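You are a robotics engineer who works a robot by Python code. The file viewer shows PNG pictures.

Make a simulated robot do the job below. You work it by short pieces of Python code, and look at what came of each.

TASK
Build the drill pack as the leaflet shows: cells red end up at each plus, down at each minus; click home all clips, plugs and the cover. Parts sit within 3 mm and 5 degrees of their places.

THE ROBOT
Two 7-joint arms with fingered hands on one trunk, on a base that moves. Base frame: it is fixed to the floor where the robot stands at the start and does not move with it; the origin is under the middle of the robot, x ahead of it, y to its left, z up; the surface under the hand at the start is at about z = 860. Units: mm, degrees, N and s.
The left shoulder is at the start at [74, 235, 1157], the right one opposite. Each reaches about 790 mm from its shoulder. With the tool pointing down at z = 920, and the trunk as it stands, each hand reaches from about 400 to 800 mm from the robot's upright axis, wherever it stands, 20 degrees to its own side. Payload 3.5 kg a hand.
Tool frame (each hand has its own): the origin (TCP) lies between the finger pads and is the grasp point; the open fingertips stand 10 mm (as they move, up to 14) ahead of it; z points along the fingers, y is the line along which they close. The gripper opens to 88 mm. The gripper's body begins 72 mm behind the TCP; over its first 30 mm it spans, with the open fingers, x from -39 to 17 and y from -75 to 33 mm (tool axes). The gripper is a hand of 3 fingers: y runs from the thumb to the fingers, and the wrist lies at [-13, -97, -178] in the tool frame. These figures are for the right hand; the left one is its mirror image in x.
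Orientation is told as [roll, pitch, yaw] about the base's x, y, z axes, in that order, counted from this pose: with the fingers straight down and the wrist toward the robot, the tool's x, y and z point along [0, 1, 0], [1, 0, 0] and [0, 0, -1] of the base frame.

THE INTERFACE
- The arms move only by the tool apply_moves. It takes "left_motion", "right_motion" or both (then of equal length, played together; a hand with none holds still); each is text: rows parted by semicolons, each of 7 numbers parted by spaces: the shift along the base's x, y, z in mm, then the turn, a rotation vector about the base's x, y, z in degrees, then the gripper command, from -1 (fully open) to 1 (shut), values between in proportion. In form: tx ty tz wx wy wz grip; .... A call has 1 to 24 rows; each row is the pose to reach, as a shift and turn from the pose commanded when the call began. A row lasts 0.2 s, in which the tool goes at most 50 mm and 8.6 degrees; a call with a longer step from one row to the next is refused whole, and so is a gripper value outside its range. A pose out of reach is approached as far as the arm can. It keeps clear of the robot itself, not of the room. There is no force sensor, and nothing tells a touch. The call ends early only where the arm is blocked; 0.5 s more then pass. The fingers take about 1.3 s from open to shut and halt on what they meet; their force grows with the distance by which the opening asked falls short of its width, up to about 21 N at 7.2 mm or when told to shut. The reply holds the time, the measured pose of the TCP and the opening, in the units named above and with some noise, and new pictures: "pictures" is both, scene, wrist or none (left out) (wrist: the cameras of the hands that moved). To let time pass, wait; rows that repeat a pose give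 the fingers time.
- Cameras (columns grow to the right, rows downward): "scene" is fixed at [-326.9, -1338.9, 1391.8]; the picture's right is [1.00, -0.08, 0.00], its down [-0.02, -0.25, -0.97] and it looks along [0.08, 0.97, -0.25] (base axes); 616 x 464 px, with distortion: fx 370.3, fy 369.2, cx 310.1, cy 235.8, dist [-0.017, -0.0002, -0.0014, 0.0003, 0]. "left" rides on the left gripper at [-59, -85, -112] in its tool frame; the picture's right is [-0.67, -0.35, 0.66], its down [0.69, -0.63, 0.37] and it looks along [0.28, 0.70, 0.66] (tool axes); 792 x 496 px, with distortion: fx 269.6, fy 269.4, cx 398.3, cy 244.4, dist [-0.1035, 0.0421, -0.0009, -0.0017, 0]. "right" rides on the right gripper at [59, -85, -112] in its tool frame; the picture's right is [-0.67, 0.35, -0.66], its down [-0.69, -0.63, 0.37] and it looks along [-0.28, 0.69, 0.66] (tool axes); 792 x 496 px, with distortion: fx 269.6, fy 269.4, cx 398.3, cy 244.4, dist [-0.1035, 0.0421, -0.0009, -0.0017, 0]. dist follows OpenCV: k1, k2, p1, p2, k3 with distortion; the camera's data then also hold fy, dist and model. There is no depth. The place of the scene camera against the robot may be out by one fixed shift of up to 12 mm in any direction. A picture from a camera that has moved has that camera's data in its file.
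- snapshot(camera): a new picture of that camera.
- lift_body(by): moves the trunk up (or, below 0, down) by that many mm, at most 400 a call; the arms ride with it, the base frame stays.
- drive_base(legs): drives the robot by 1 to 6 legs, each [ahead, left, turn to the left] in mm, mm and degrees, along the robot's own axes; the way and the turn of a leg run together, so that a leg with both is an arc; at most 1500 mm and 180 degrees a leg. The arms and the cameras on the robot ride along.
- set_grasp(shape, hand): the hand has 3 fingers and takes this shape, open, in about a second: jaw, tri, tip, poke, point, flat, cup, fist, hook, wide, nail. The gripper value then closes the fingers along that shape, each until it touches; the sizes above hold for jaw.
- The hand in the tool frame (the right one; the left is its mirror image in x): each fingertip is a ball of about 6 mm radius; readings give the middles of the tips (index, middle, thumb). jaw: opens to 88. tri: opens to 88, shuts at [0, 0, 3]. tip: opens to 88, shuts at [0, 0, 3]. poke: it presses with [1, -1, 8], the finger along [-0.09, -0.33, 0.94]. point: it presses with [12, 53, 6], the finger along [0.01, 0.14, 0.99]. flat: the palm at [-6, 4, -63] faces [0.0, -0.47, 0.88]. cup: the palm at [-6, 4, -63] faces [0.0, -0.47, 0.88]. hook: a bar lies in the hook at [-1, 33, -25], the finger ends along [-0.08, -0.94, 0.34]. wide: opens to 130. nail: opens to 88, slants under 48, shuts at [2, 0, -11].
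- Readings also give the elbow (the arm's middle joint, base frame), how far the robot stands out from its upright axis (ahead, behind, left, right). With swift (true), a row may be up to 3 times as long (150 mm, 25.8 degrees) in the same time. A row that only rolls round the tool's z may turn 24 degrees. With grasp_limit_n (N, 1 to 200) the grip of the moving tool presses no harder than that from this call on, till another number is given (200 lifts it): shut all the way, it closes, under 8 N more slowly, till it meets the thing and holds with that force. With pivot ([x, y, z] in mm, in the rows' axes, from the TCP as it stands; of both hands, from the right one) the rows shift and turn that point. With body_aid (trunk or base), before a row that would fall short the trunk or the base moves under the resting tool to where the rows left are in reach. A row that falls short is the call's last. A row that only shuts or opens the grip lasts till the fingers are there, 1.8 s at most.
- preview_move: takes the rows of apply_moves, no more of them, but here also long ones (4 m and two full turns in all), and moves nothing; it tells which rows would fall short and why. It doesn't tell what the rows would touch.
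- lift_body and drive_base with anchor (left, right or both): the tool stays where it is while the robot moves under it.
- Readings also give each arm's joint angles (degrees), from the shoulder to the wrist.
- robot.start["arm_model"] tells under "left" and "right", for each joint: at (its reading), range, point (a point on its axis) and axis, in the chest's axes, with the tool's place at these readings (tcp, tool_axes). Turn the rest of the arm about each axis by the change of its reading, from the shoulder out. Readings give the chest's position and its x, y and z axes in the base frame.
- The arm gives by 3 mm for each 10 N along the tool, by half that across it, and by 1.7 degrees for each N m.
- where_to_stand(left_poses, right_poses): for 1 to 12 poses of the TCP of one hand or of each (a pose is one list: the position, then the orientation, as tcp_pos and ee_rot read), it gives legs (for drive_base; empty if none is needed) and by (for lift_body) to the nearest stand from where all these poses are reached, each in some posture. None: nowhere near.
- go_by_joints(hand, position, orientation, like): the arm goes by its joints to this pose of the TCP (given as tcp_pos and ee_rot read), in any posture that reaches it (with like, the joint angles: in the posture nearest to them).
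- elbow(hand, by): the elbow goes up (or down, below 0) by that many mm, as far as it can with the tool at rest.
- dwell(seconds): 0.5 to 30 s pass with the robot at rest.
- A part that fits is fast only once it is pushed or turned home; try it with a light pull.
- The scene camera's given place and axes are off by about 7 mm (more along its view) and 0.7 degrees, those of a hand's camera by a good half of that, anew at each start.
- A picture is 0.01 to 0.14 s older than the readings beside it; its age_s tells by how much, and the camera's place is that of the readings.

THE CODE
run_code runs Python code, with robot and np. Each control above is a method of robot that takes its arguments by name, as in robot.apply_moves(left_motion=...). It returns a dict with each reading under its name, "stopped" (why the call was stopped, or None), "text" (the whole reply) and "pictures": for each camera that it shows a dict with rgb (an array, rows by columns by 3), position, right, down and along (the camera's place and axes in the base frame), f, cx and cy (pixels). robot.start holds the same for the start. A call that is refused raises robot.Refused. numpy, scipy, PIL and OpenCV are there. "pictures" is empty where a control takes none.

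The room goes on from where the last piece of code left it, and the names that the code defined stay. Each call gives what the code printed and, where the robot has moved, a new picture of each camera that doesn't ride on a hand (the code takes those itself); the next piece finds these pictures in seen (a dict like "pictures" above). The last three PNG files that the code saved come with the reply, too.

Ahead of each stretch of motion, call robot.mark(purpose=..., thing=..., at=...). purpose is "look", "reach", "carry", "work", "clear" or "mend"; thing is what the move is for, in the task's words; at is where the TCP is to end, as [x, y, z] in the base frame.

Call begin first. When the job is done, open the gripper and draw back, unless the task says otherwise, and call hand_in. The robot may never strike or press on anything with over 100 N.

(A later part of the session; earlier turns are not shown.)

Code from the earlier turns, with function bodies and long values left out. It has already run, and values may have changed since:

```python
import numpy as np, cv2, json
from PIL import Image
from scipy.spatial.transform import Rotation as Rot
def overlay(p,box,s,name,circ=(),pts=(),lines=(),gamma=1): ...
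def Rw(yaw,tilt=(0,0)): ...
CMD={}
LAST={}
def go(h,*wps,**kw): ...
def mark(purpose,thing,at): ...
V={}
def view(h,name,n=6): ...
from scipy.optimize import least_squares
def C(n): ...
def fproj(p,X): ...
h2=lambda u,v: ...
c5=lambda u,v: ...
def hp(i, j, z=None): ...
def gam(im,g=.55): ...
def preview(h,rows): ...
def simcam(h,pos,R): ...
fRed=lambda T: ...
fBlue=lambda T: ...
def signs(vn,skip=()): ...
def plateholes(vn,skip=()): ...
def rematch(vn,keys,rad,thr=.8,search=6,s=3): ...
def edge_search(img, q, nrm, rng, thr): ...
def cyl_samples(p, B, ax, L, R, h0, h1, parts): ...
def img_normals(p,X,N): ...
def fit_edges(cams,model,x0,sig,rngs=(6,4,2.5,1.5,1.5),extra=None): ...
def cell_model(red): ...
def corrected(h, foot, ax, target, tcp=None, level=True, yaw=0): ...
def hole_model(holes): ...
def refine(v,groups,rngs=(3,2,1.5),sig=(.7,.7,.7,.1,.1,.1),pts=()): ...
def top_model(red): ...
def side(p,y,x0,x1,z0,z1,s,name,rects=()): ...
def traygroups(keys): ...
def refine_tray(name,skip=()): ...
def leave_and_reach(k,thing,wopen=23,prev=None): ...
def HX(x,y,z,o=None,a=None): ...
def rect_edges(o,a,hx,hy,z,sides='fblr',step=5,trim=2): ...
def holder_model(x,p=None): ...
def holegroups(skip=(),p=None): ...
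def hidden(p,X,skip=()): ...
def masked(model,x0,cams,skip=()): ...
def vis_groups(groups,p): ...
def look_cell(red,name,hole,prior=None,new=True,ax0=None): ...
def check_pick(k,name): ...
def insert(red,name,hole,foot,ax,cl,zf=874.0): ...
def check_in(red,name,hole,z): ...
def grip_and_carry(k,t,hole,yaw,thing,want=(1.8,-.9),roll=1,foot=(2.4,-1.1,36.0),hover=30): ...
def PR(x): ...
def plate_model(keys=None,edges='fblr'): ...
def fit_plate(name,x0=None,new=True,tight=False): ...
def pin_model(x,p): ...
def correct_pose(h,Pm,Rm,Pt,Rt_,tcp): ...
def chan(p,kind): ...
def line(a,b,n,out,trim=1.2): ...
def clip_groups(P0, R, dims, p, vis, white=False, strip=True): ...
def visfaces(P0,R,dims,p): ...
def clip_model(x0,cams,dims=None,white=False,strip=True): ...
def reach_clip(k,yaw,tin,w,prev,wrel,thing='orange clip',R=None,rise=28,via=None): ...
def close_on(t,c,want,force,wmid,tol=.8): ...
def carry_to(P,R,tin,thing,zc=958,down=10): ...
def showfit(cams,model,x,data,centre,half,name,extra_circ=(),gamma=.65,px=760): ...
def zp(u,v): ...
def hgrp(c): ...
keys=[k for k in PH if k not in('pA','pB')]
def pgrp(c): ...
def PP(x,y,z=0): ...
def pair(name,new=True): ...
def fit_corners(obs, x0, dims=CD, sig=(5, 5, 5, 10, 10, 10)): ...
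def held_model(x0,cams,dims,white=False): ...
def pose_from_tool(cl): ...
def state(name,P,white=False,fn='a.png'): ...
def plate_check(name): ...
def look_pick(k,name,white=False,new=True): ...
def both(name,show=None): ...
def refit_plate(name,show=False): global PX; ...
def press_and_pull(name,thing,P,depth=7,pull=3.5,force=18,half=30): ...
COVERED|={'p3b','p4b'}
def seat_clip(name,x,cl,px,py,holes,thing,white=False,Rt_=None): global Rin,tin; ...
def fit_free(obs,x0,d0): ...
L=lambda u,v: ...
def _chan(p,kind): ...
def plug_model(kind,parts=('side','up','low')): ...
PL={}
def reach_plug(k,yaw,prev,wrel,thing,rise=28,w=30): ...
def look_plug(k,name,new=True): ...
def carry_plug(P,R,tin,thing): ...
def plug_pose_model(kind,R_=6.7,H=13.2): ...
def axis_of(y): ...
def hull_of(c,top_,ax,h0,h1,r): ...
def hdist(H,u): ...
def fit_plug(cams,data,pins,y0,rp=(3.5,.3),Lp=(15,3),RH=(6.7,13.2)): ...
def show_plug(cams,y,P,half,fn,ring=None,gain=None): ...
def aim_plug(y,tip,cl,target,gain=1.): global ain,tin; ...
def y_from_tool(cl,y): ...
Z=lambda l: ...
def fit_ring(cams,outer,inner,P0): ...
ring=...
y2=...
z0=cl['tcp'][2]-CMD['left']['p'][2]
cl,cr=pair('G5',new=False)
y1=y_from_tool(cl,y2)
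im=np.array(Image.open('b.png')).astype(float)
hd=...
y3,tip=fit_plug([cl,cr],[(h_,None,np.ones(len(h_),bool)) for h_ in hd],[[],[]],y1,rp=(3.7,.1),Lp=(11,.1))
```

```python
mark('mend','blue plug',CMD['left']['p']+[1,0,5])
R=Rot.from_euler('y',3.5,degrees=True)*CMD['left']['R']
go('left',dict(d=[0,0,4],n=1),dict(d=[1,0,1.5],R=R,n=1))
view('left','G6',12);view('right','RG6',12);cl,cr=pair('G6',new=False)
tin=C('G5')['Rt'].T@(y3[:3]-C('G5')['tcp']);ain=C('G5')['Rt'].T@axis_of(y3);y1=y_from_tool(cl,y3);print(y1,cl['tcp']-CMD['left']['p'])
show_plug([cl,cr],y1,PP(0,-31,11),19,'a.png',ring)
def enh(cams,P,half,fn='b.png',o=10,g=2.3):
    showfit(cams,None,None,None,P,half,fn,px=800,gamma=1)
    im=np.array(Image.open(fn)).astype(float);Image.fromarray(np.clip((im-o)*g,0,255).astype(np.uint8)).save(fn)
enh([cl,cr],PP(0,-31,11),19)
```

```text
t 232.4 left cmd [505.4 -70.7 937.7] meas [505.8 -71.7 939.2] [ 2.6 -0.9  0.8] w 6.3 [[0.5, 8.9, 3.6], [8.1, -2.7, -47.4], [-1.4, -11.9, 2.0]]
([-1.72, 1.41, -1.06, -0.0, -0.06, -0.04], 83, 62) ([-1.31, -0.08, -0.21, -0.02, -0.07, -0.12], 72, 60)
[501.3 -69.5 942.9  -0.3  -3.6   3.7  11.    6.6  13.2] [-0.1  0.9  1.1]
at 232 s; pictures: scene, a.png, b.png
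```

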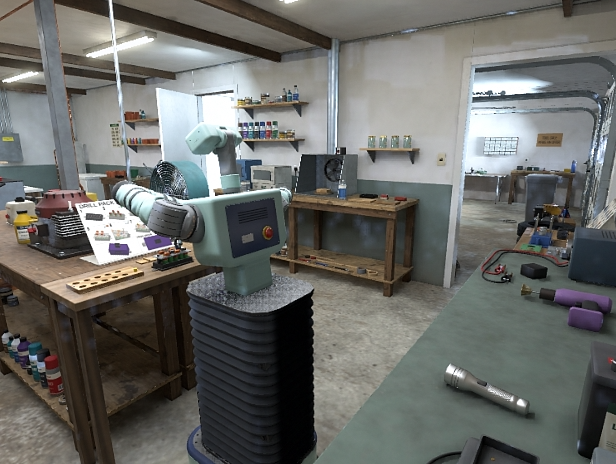

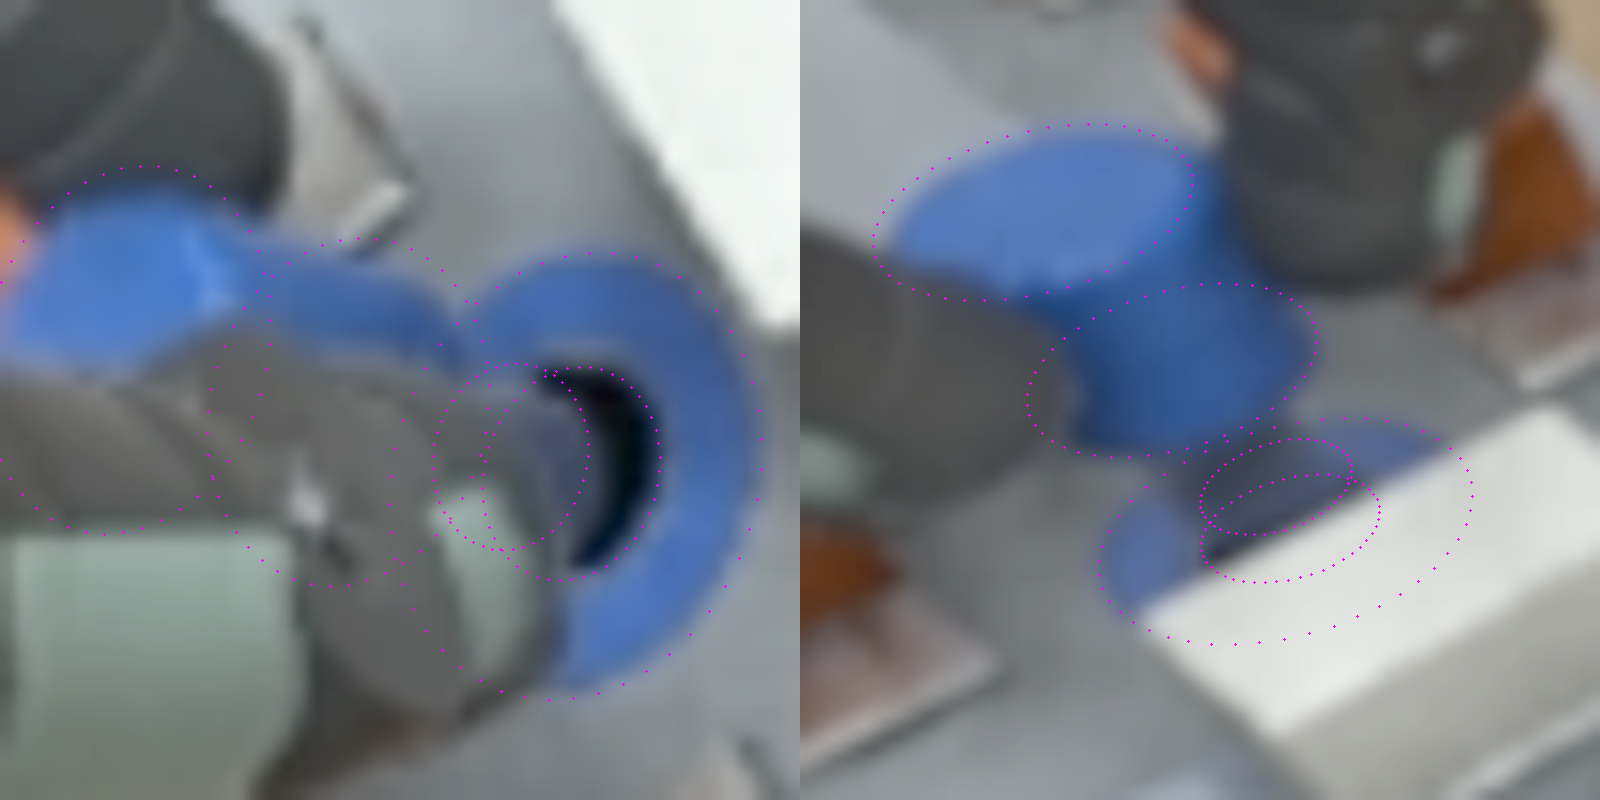

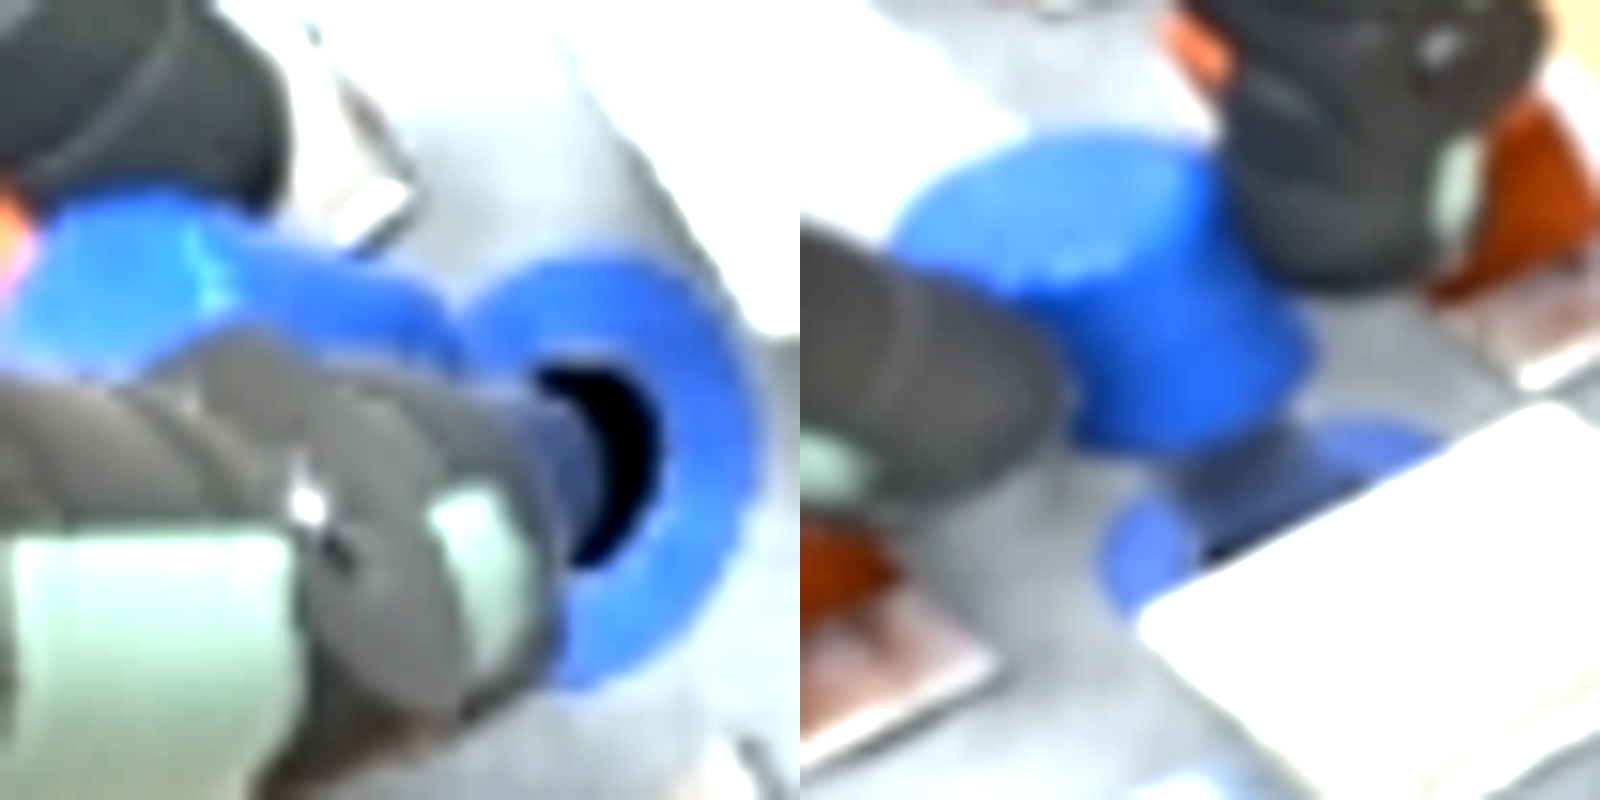

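```python
ring=fit_ring([cl,cr],[Z([(480,300),(540,258),(600,248),(680,272),(740,345),(760,430),(735,560),(660,660),(580,692)]),Z([(1130,508),(1098,560),(1118,607),(1360,420),(1430,432)])],[Z([(545,368),(590,360),(635,385),(660,440),(650,510),(615,552),(580,570)]),Z([(1203,560),(1365,478)])],PP(0,-31))
hd=[Z([(160,192),(80,205),(20,300),(260,230),(380,268),(440,305),(465,350)]),Z([(1100,130),(1000,152),(930,190),(893,245),(1200,150),(1315,340),(1295,395),(1230,440),(1150,455),(1080,445)])]
y4,tip=fit_plug([cl,cr],[(h_,None,np.ones(len(h_),bool)) for h_ in hd],[Z([(545,395),(580,415),(600,460),(595,510),(572,548)]),Z([(1165,480),(1200,530),(1300,420),(1345,470),(1235,541),(1300,515)])],y1,rp=(3.7,.3),Lp=(12,.8))
print('tip-ring',tip-ring,'top in tool',cl['Rt'].T@(y4[:3]-cl['tcp']))
show_plug([cl,cr],y4,PP(0,-31,11),19,'a.png',ring)
```

```text
ring [502.22, -70.53, 916.2, 8.99, 4.39] vs [-0.09, -0.13, 0.91]
plug [502.38, -67.75, 941.1, -2.59, -0.09, 3.65, 11.04, 6.53, 12.96] tip on plate [0.14, -29.43, 1.84] sd [0.22, 0.37, 0.3, 1.2, 0.71, 0.11, 0.36, 0.14, 0.28]
tip-ring [0.2 1.7 0.9] top in tool [ 2.3 -2.8 -2.2]
at 232 s; pictures: a.png
```

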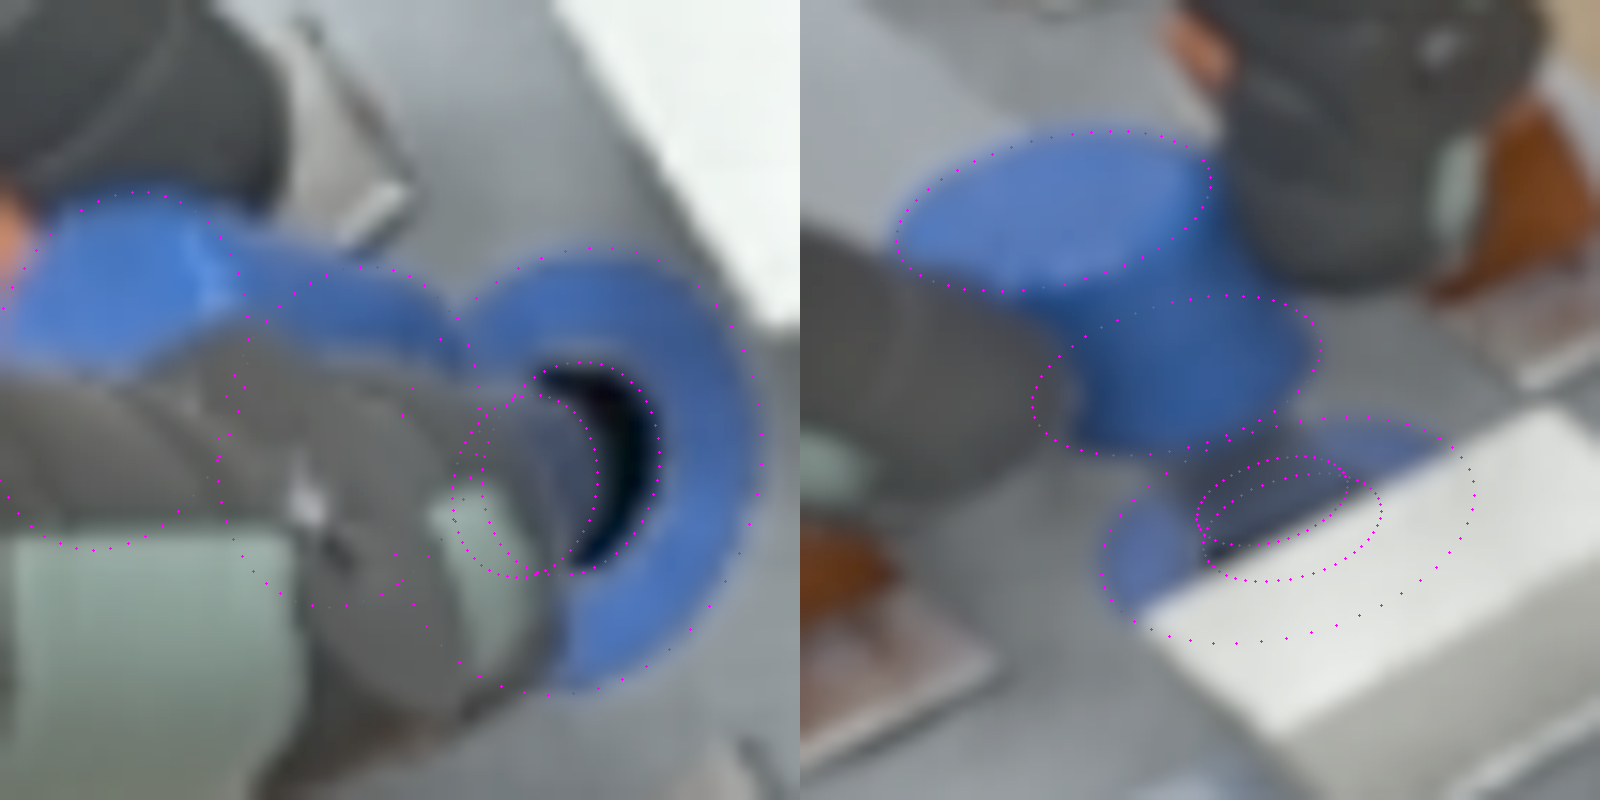

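```python
ims=[]
for n in['G2','G3','G4','G5','G6']:
    c_=C(n);u=fproj(c_,c_['tcp']+c_['Rt']@[0,-2,6])[0];box=(400,265,470,335)
    a=overlay(c_,box,4.6,None,gamma=.7,pts=[c_['tcp']+c_['Rt']@[0,-2,-2.3]])
    r_=C('R'+n) if n!='G2' else dict(C('RK24'),rgb=V['RG2']['rgb']);u=fproj(r_,c_['tcp']+c_['Rt']@[0,-2,6])[0];hw=27 if n!='G2' else 18;box=(int(u[0])-hw,int(u[1])-hw,int(u[0])+hw,int(u[1])+hw)
    b=overlay(r_,box,322/2/hw,None,gamma=.7,pts=[c_['tcp']+c_['Rt']@[0,-2,-2.3]])
    ims.append(np.vstack([cv2.resize(a,(322,322)),cv2.resize(b,(322,322))]))
Image.fromarray(np.hstack(ims)).save('a.png')
print(cl['position'],cr['position'])
```

```text
[ 417.6 -129.4 1051. ] [ 473.3 -249.1 1085.1]
at 232 s; pictures: a.png
```

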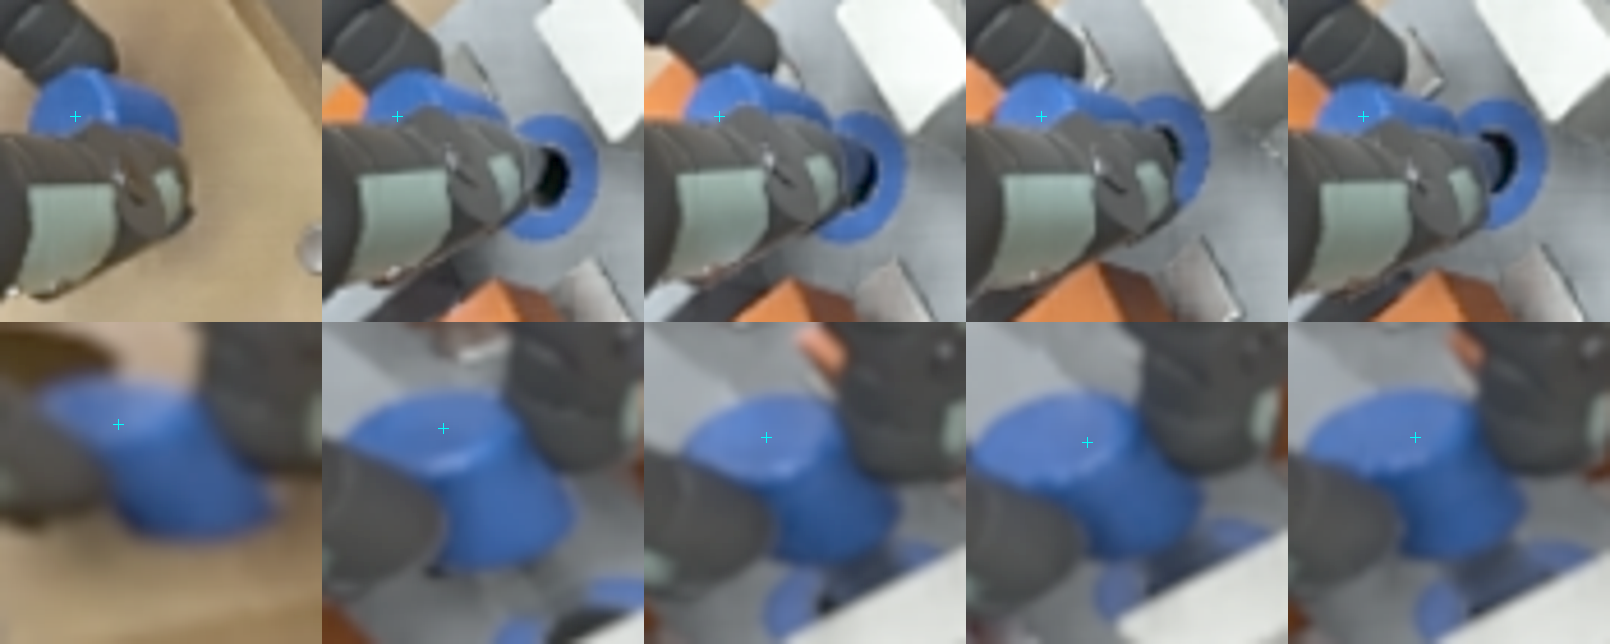

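```python
tin=cl['Rt'].T@(y4[:3]-cl['tcp']);ain=cl['Rt'].T@axis_of(y4)
mark('carry','blue plug',CMD['left']['p']+[0,-2,-12])
go('left',dict(d=[-.2,-1.75,.3],n=1),dict(d=[0,0,-.3],n=1),dict(d=[0,-.1,-4.2],n=2))
view('left','G7',10);view('right','RG7',10);cl,cr=pair('G7',new=False)
y1=y_from_tool(cl,y4);print(y1,cl['tcp']-CMD['left']['p'])
show_plug([cl,cr],y1,PP(0,-31,9),20,'a.png',ring)
```

```text
t 233.7 left cmd [505.2 -72.6 933.5] meas [504.2 -73.1 936.2] [ 2.6 -0.9  0.8] w 8.1 [[-1.4, 7.5, 3.8], [8.7, -2.0, -46.3], [-1.2, -12.8, 1.6]]
([0.07, 1.33, -0.8, -0.02, -0.05, -0.07], 79, 64) ([-0.65, -0.15, -0.06, -0.11, 0.04, -0.1], 64, 56)
[502.  -69.8 937.2  -2.6  -0.1   3.7  11.    6.5  13. ] [-0.3  0.7  1.4]
at 234 s; pictures: scene, a.png
```

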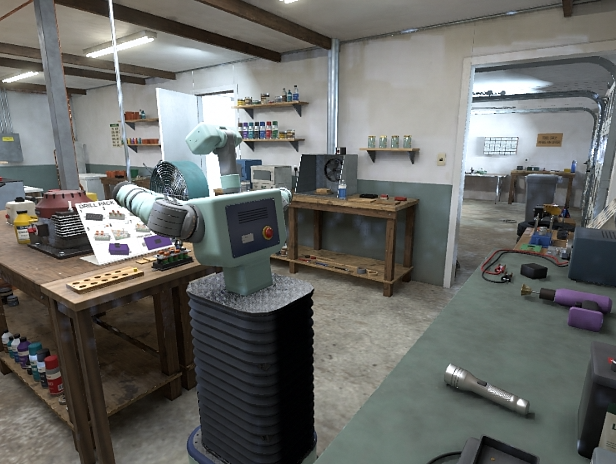

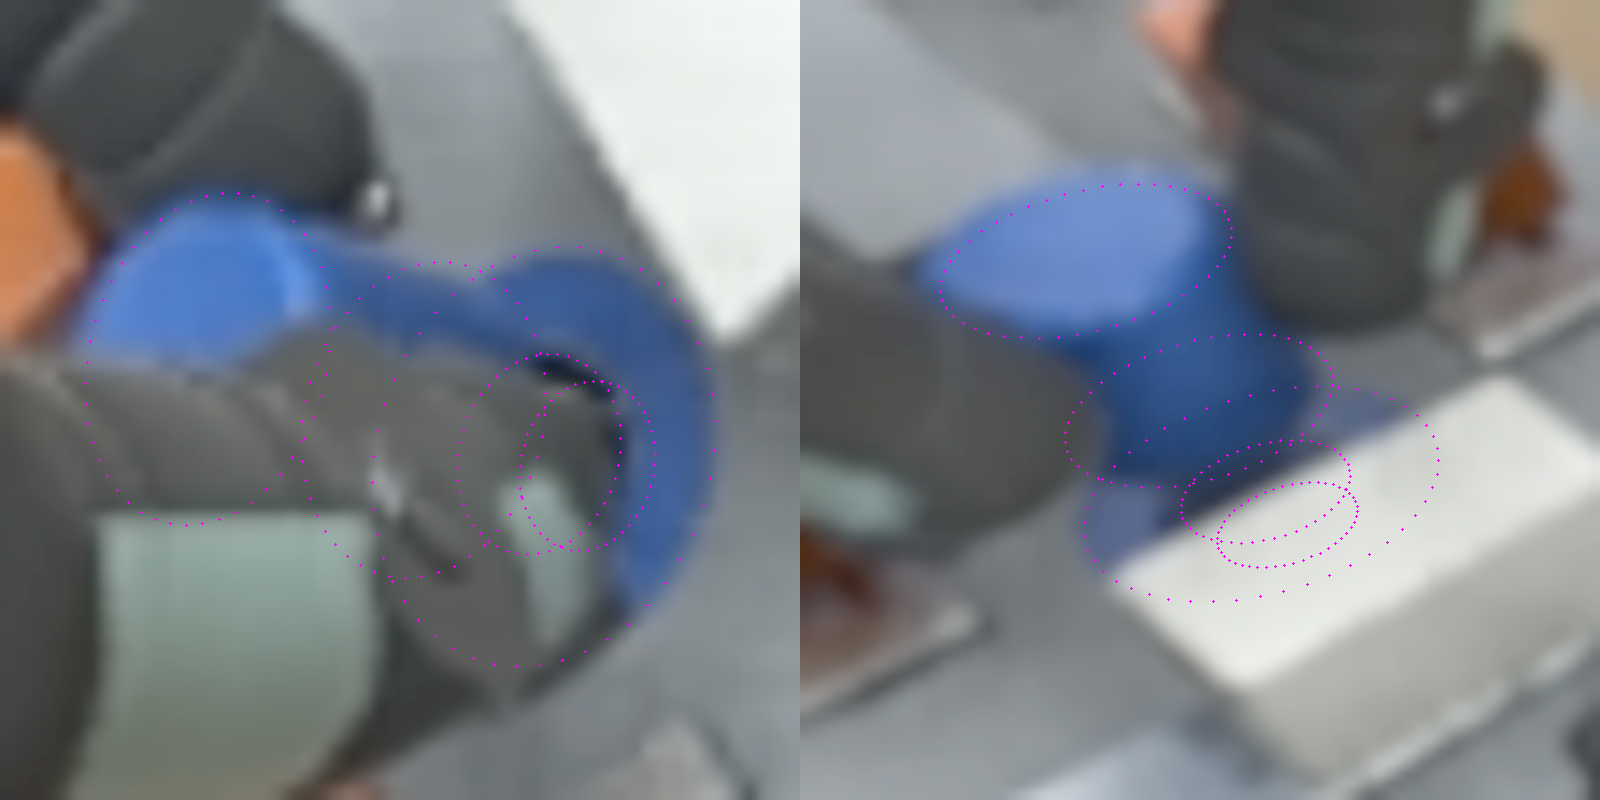

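```python
go('left',dict(d=[0,-.4,-8.3],n=3))
COVERED.add([k for k in keys if 'bl' in k.lower() or k=='B'][0]) if any('bl' in k.lower() or k=='B' for k in keys) else print(keys)
view('left','G8',10);view('right','RG8',10);cl,cr=pair('G8',new=False)
y1=y_from_tool(cl,y4);print(y1,cl['tcp']-CMD['left']['p'],COVERED)
show_plug([cl,cr],y1,PP(0,-31,9),24,'a.png',ring)
```

```text
t 234.7 left cmd [505.2 -73.  925.2] meas [504.4 -73.8 928.9] [ 2.6 -0.9  0.8] w 7.6 [[-1.4, 7.5, 3.8], [8.7, -2.0, -46.3], [-1.2, -12.8, 1.6]]
([-0.23, 1.33, -1.09, 0.01, -0.04, -0.06], 76, 60) ([-0.95, -0.32, -0.04, -0.04, 0.08, -0.11], 66, 56)
[501.7 -70.2 929.6  -2.5  -0.2   3.7  11.    6.5  13. ] [-0.6  0.7  2.2] {'p5b', 'p4b', 'p4f', 'p1b', 'pBl', 'p1f', 'p2b', 'p3f', 'p3b', 'p5f', 'p2f'}
at 235 s; pictures: scene, a.png
```

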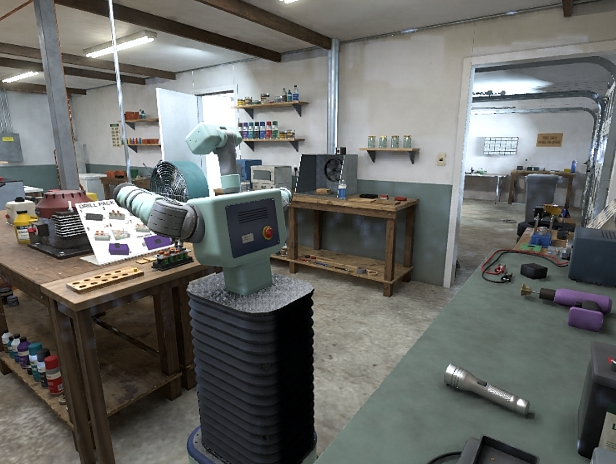

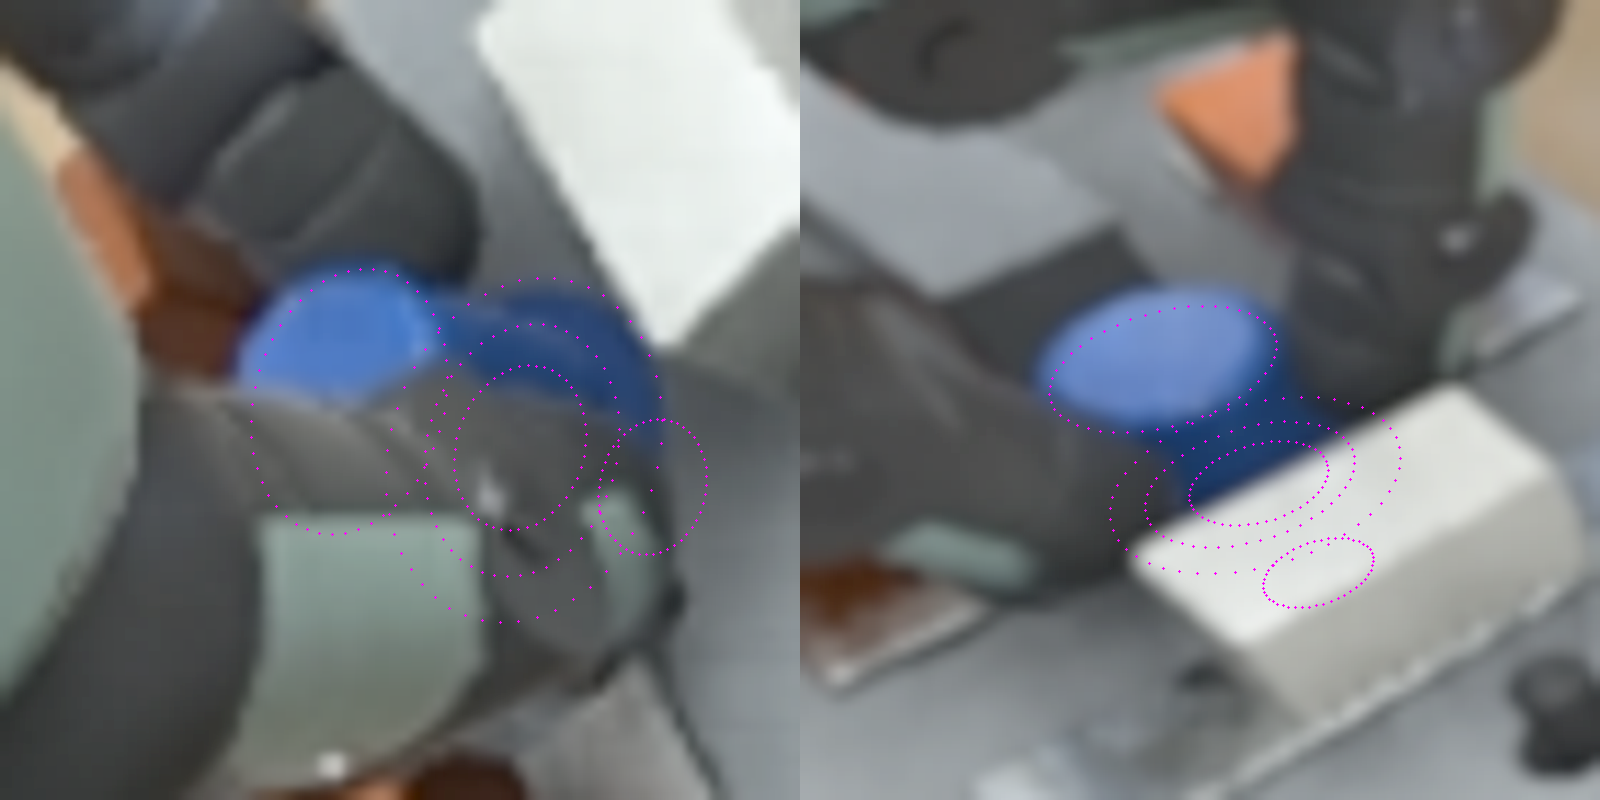

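```python
def press_plug(name,thing,P,d,pull,force):
    mark('work',thing,CMD['left']['p']-[0,0,2])
    go('left',dict(d=d,n=3),grasp_limit_n=force)
    view('left',name+'p',6);view('right','R'+name+'p',6);cl,cr=pair(name+'p',new=False);print('tcp',cl['tcp'],cl['tcp']-CMD['left']['p'])
    go('left',dict(d=[0,0,-d[2]+pull],n=3))
    view('left',name+'u',6);view('right','R'+name+'u',6);cl,cr,px_=both(name+'u')
    ims=[]
    for n in [name,name+'p',name+'u']:
        showfit([C(n),C('R'+n)],None,None,None,P,40,'b.png',px=520,gamma=.8);ims.append(np.array(Image.open('b.png')))
    Image.fromarray(np.vstack(ims)).save('b.png')
press_plug('G8','blue plug',PP(0,-42,6),[0,.8,-7],3,15)
```

```text
t 235.7 left cmd [505.2 -72.2 918.2] meas [504.2 -74.5 925.3] [ 2.5 -1.1  0.7] w 7.6 [[-1.0, 6.4, 2.6], [7.8, -1.9, -48.5], [-0.9, -10.6, 1.7]]
([-0.54, 2.02, -1.19, -0.02, -0.07, 0.0], 76, 62) ([-1.54, -0.93, 0.36, -0.05, 0.09, -0.13], 65, 56)
tcp [504.4 -73.  924.6] [-0.7 -0.8  6.4]
t 236.5 left cmd [505.2 -72.2 928.2] meas [505.2 -74.8 929.5] [ 2.5 -0.9  0.7] w 6.7 [[-1.0, 6.4, 2.6], [7.8, -1.9, -48.5], [-0.9, -10.6, 1.7]]
G8u plate [-0.02, -0.12, 1.43, 0.26, 0.64, 0.09] (29, 25) tcp [504.4 -73.1 929.7] rel plate z 13.16
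at 237 s; pictures: scene, b.png
```

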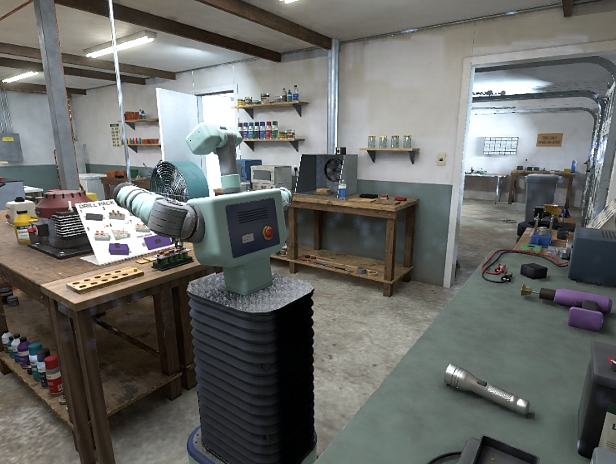

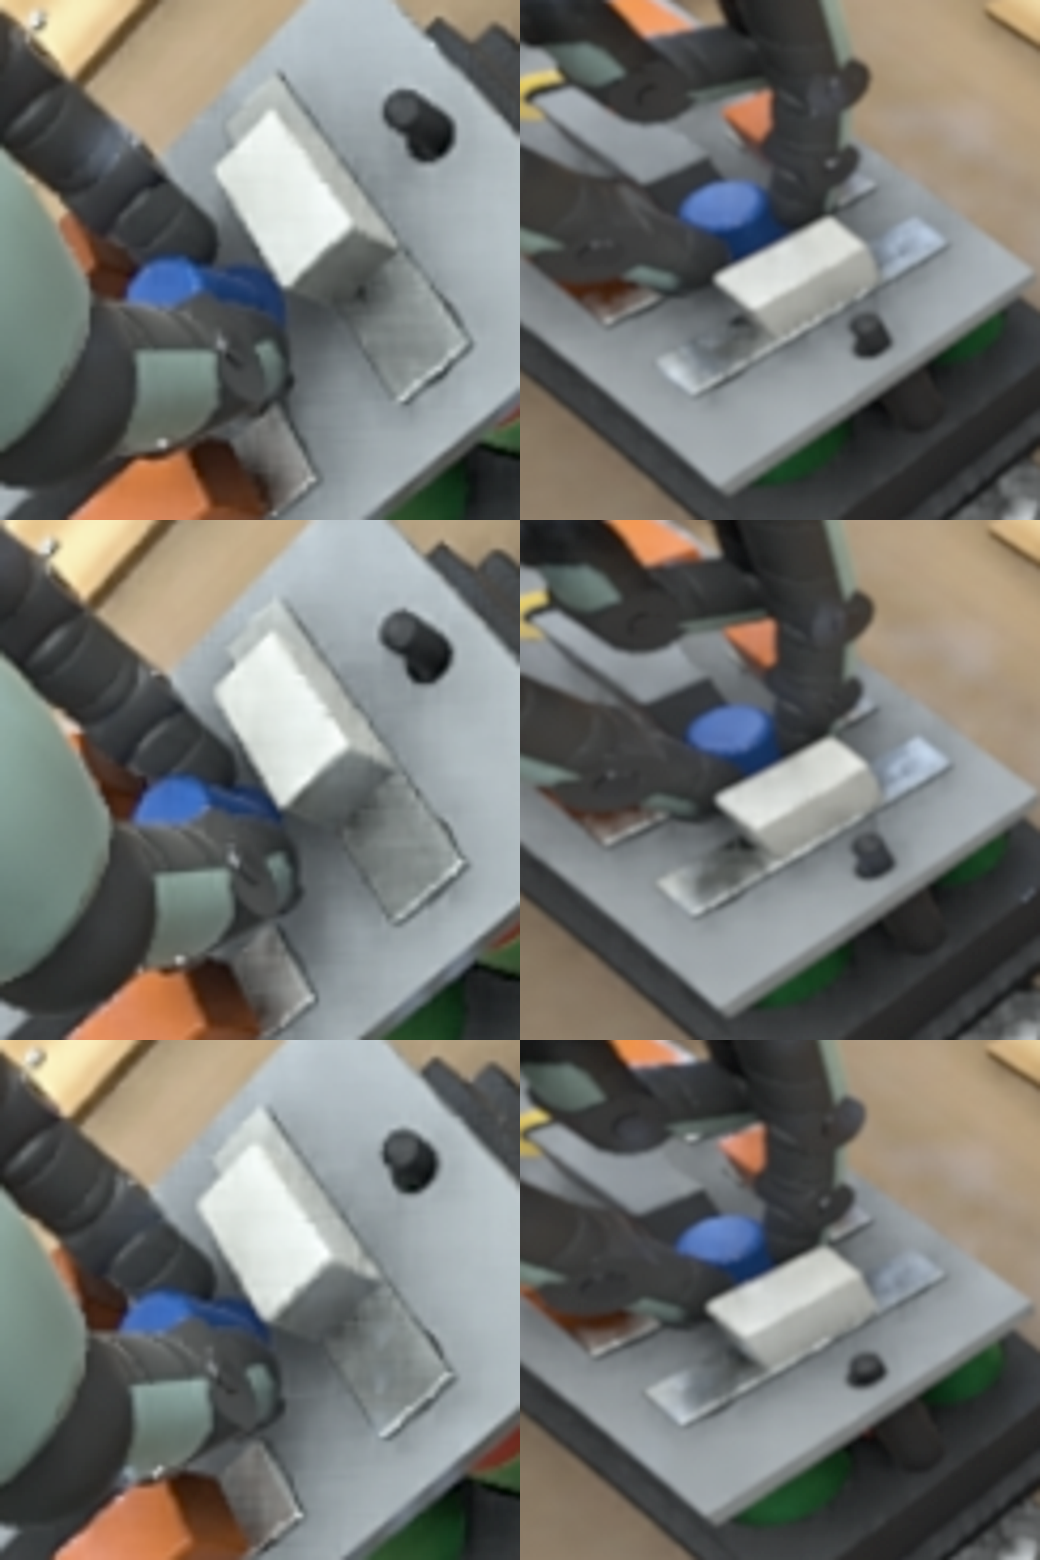

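```python
go('left',dict(d=[0,0,-4],n=1))
PL['y'][:2]+=Rw(-58).as_matrix()[:2,:2]@np.array([0,.9])   # aim: plug at tool x=-0.9
reach_plug('y',-58,'blue plug',20,'yellow plug',rise=28,w=28)
PL['y'][:2]=[501.4,134.2]
y,c,t=look_plug('y','G9')
view('right','RG9',6);px_,cr=plate_check('RG9')
showfit([cr],None,None,None,PP(0,-10,5),55,'c.png',px=800,gamma=.85)
```

```text
t 237.0 left cmd [505.2 -72.2 924.2] meas [505.  -73.7 927.9] [ 2.5 -0.9  0.7] w 6.7 [[-1.0, 6.4, 2.6], [7.8, -1.9, -48.5], [-0.9, -10.6, 1.7]]
t 238.9 left cmd [505.2 -72.2 952.2] meas [504.8 -71.7 955. ] [ 2.6 -0.8  0.7] w 21.3 [[-1.1, 17.1, 3.6], [7.1, -4.5, -42.0], [-0.1, -17.7, 1.7]]
t 242.5 left cmd [503.2 133.3 889.9] meas [503.6 133.1 891.4] [ -0.1   0.1 -58. ] w 28.4 [[0.0, 19.4, 3.2], [6.7, -3.5, -39.8], [0.5, -20.5, 2.9]]
plug [502.  135.5 892.8   6.8 879.6] (36, 25) top in tool [-1.2 -1.7 -1.4] tcp [503.9 134.7 891.4]
plate [501.8, -38.44, 915.38, 0.49, 0.17, 0.92] (39, 39)
at 243 s; pictures: scene, b.png, c.png
```

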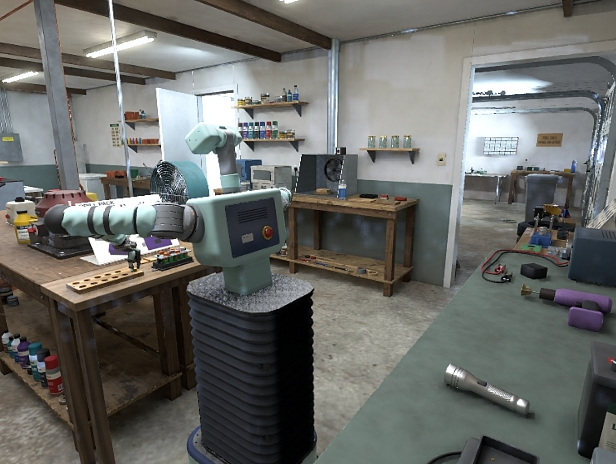

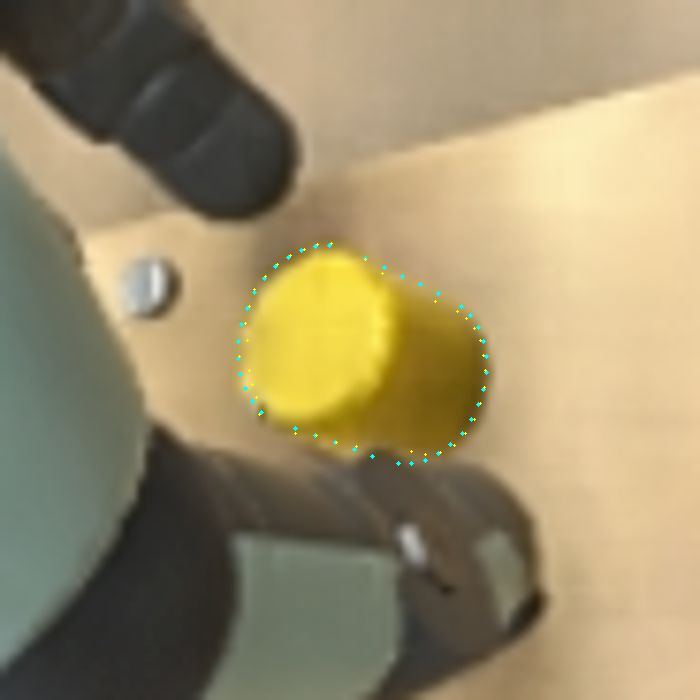

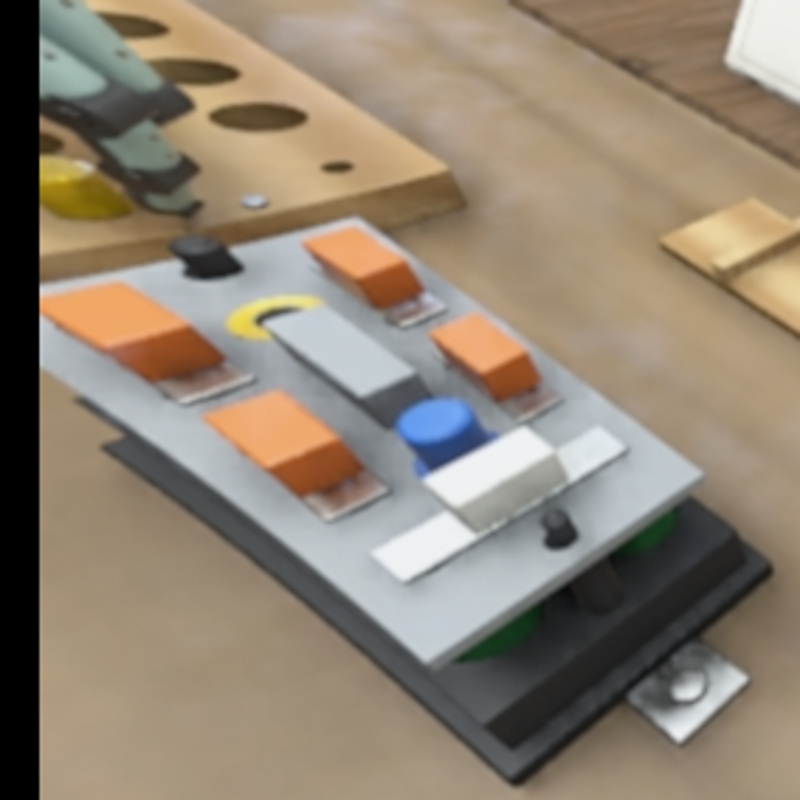

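```python
PX=px_.copy()
go('left',dict(d=[0,0,-.7],w=21,n=1),dict(w=0,n=1),grasp_limit_n=8)
y,c,t=look_plug('y','G10');w=LAST['r']['left_gripper_width'];assert 6<w<14 and abs(t[0]+.8)<2.2,(w,t)
tin=np.array([t[0],t[1],t[2]])
carry_plug(PP(0,41.9,30.5),Rw(-58),tin,'yellow plug')
view('left','G11',12);view('right','RG11',12);cl,cr=pair('G11',new=False);print(cl['tcp'],cl['tcp']-CMD['left']['p'])
y1=np.r_[cl['tcp']+cl['Rt']@tin,0,0,3.7,11.3,6.8,13.2]
show_plug([cl,cr],y1,PP(0,41.9,14),22,'a.png',PP(0,41.9,.8))
enh([cl,cr],PP(0,41.9,14),22,'c.png',10,1.7)
```

```text
t 244.8 left cmd [503.2 133.3 889.2] meas [503.9 133.1 892.2] [ -0.2   0.  -58.1] w 8.9 [[-0.8, 9.8, 3.2], [7.1, -2.8, -45.1], [-0.1, -12.3, 2.1]]
plug [502.7 135.5 892.8   6.8 879.6] (18, 17) top in tool [ 0.4 -1.6 -0.4] tcp [503.2 134.  892.3]
t 248.1 left cmd [502.5   0.8 944. ] meas [501.1   2.  945.3] [  0.    0.  -57.9] w 8.6 [[-0.2, 8.8, 4.4], [7.0, -2.1, -49.1], [-0.9, -12.0, 1.5]]
([1.3, 1.09, -0.97, 0.1, -0.02, -0.08], 59, 56) ([-0.93, -0.4, 0.22, -0.0, 0.04, -0.13], 81, 77)
[502.2   2.  944.7] [-0.3  1.2  0.7]
at 248 s; pictures: scene, b.png, a.png, c.png
```

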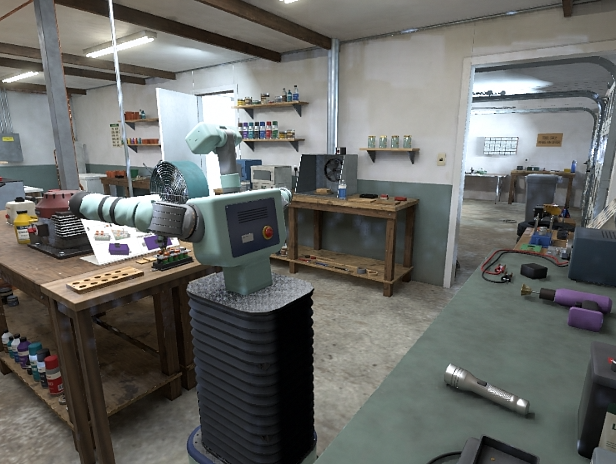

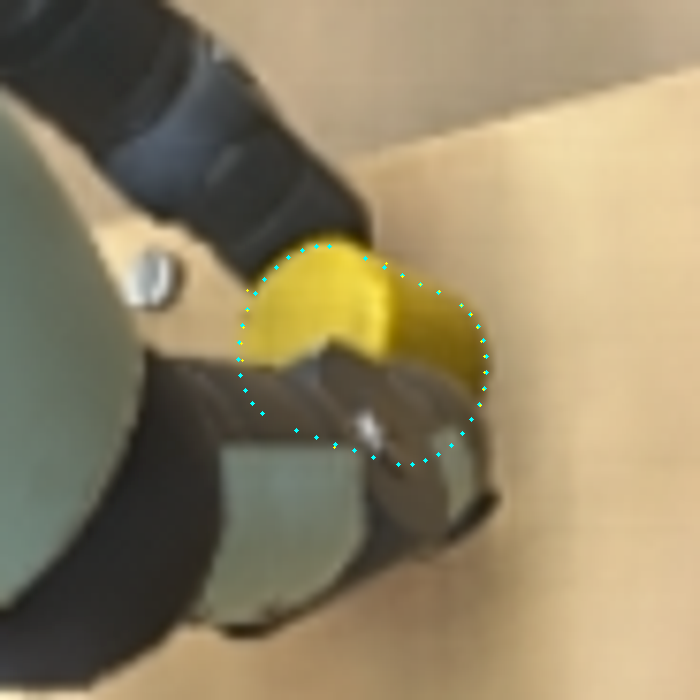

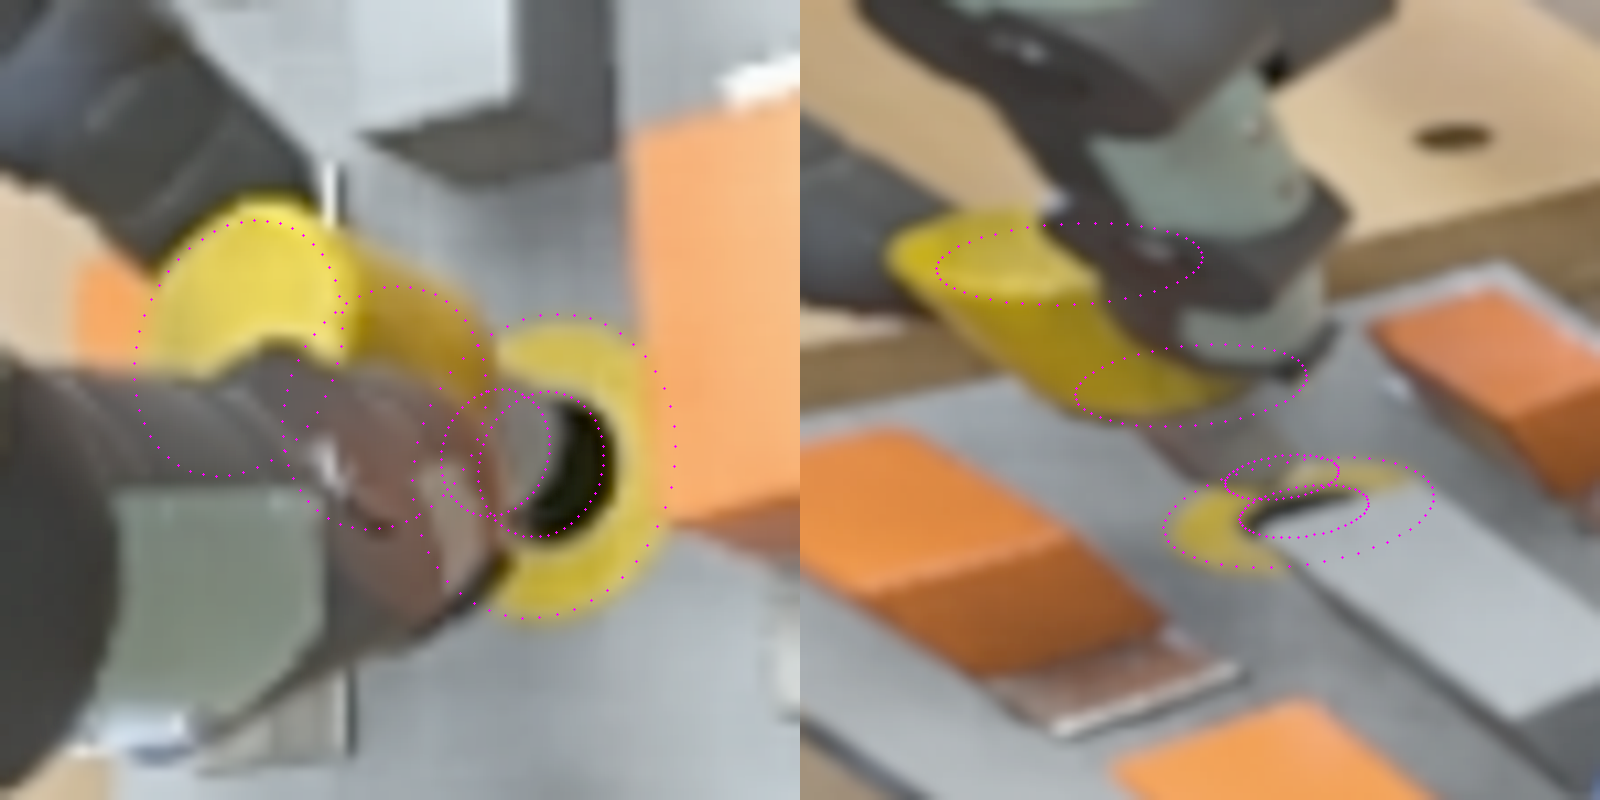

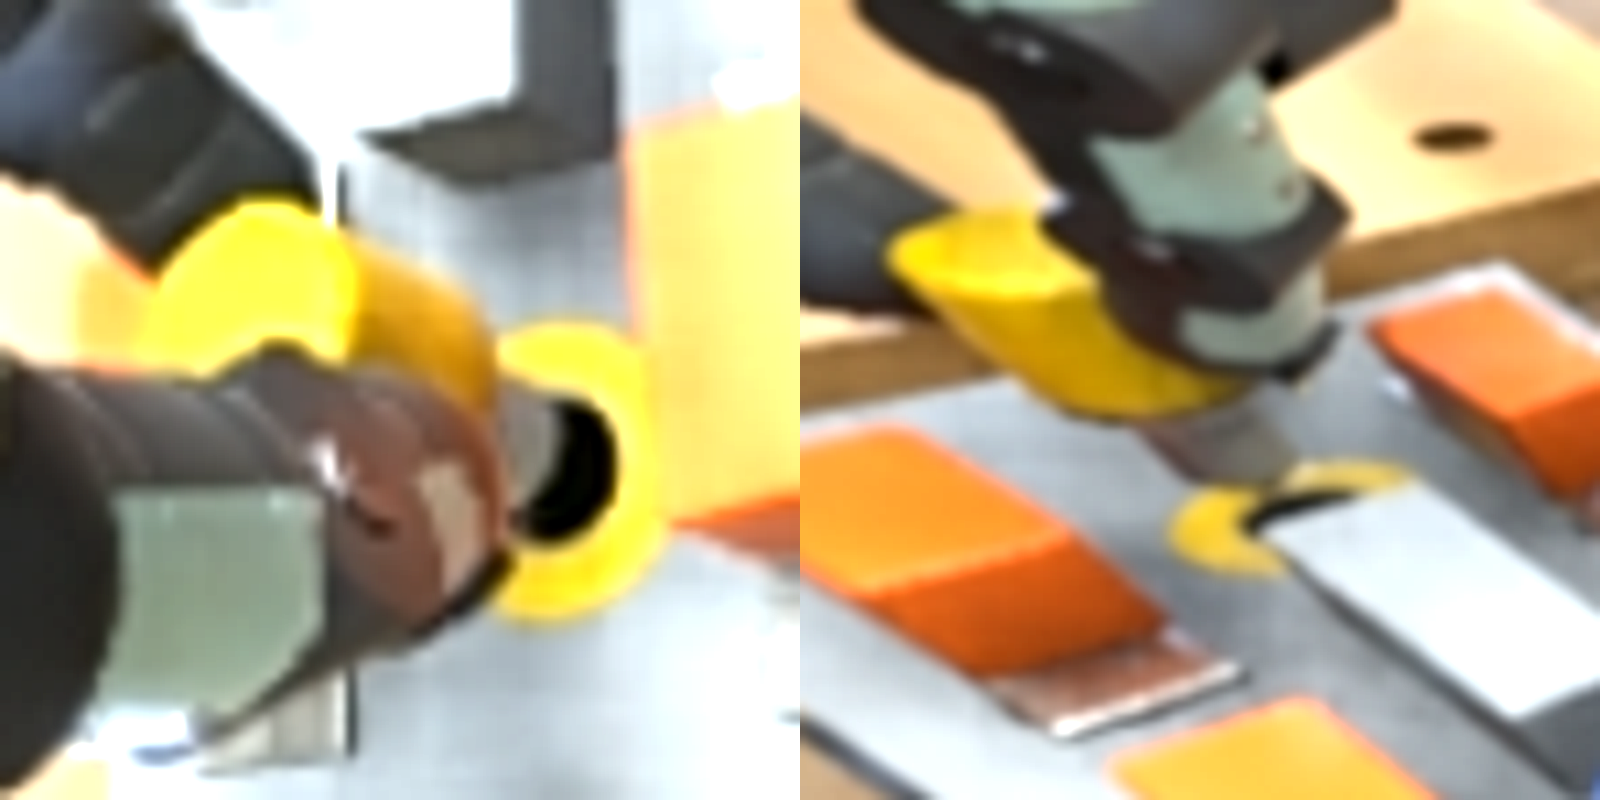

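```python
ring=fit_ring([cl,cr],[Z([(505,338),(560,320),(620,335),(665,530),(620,592),(550,622),(495,608)]),Z([(1168,527),(1200,492),(1200,565),(1270,574),(1350,462),(1410,468)])],[Z([(575,398),(608,425),(618,465),(600,520),(550,548),(520,537)]),Z([(1240,523),(1290,495),(1340,490)])],PP(0,41.9,.7))
hd=[Z([(270,197),(210,222),(165,275),(145,335),(330,220),(400,257),(460,292),(490,335),(498,390)]),Z([(885,255),(910,230),(970,212),(1030,210),(930,305),(1000,365),(1070,412),(1140,420),(1210,408)])]
y2,tip=fit_plug([cl,cr],[(h_,None,np.ones(len(h_),bool)) for h_ in hd],[Z([(510,378),(545,395),(562,425),(555,470),(530,505),(512,518)]),Z([(1140,440),(1185,476),(1230,486),(1275,480),(1298,462),(1260,420)])],y1,rp=(3.7,.3),Lp=(11,.8),RH=(6.8,13.3))
print('tip-ring',tip-ring,'top in tool',cl['Rt'].T@(y2[:3]-cl['tcp']))
show_plug([cl,cr],y2,PP(0,41.9,14),22,'a.png',ring)
```

```text
ring [500.96, 3.62, 915.71, 8.99, 4.49] vs [-0.17, 0.17, -0.72]
plug [499.78, 3.02, 946.89, 3.0, 0.07, 3.78, 11.06, 6.65, 13.31] tip on plate [-1.38, 42.82, 6.81] sd [0.18, 0.18, 0.16, 0.58, 0.58, 0.11, 0.24, 0.14, 0.23]
tip-ring [-1.2  0.7  6.8] top in tool [-1.5 -2.1 -2.2]
at 248 s; pictures: a.png
```

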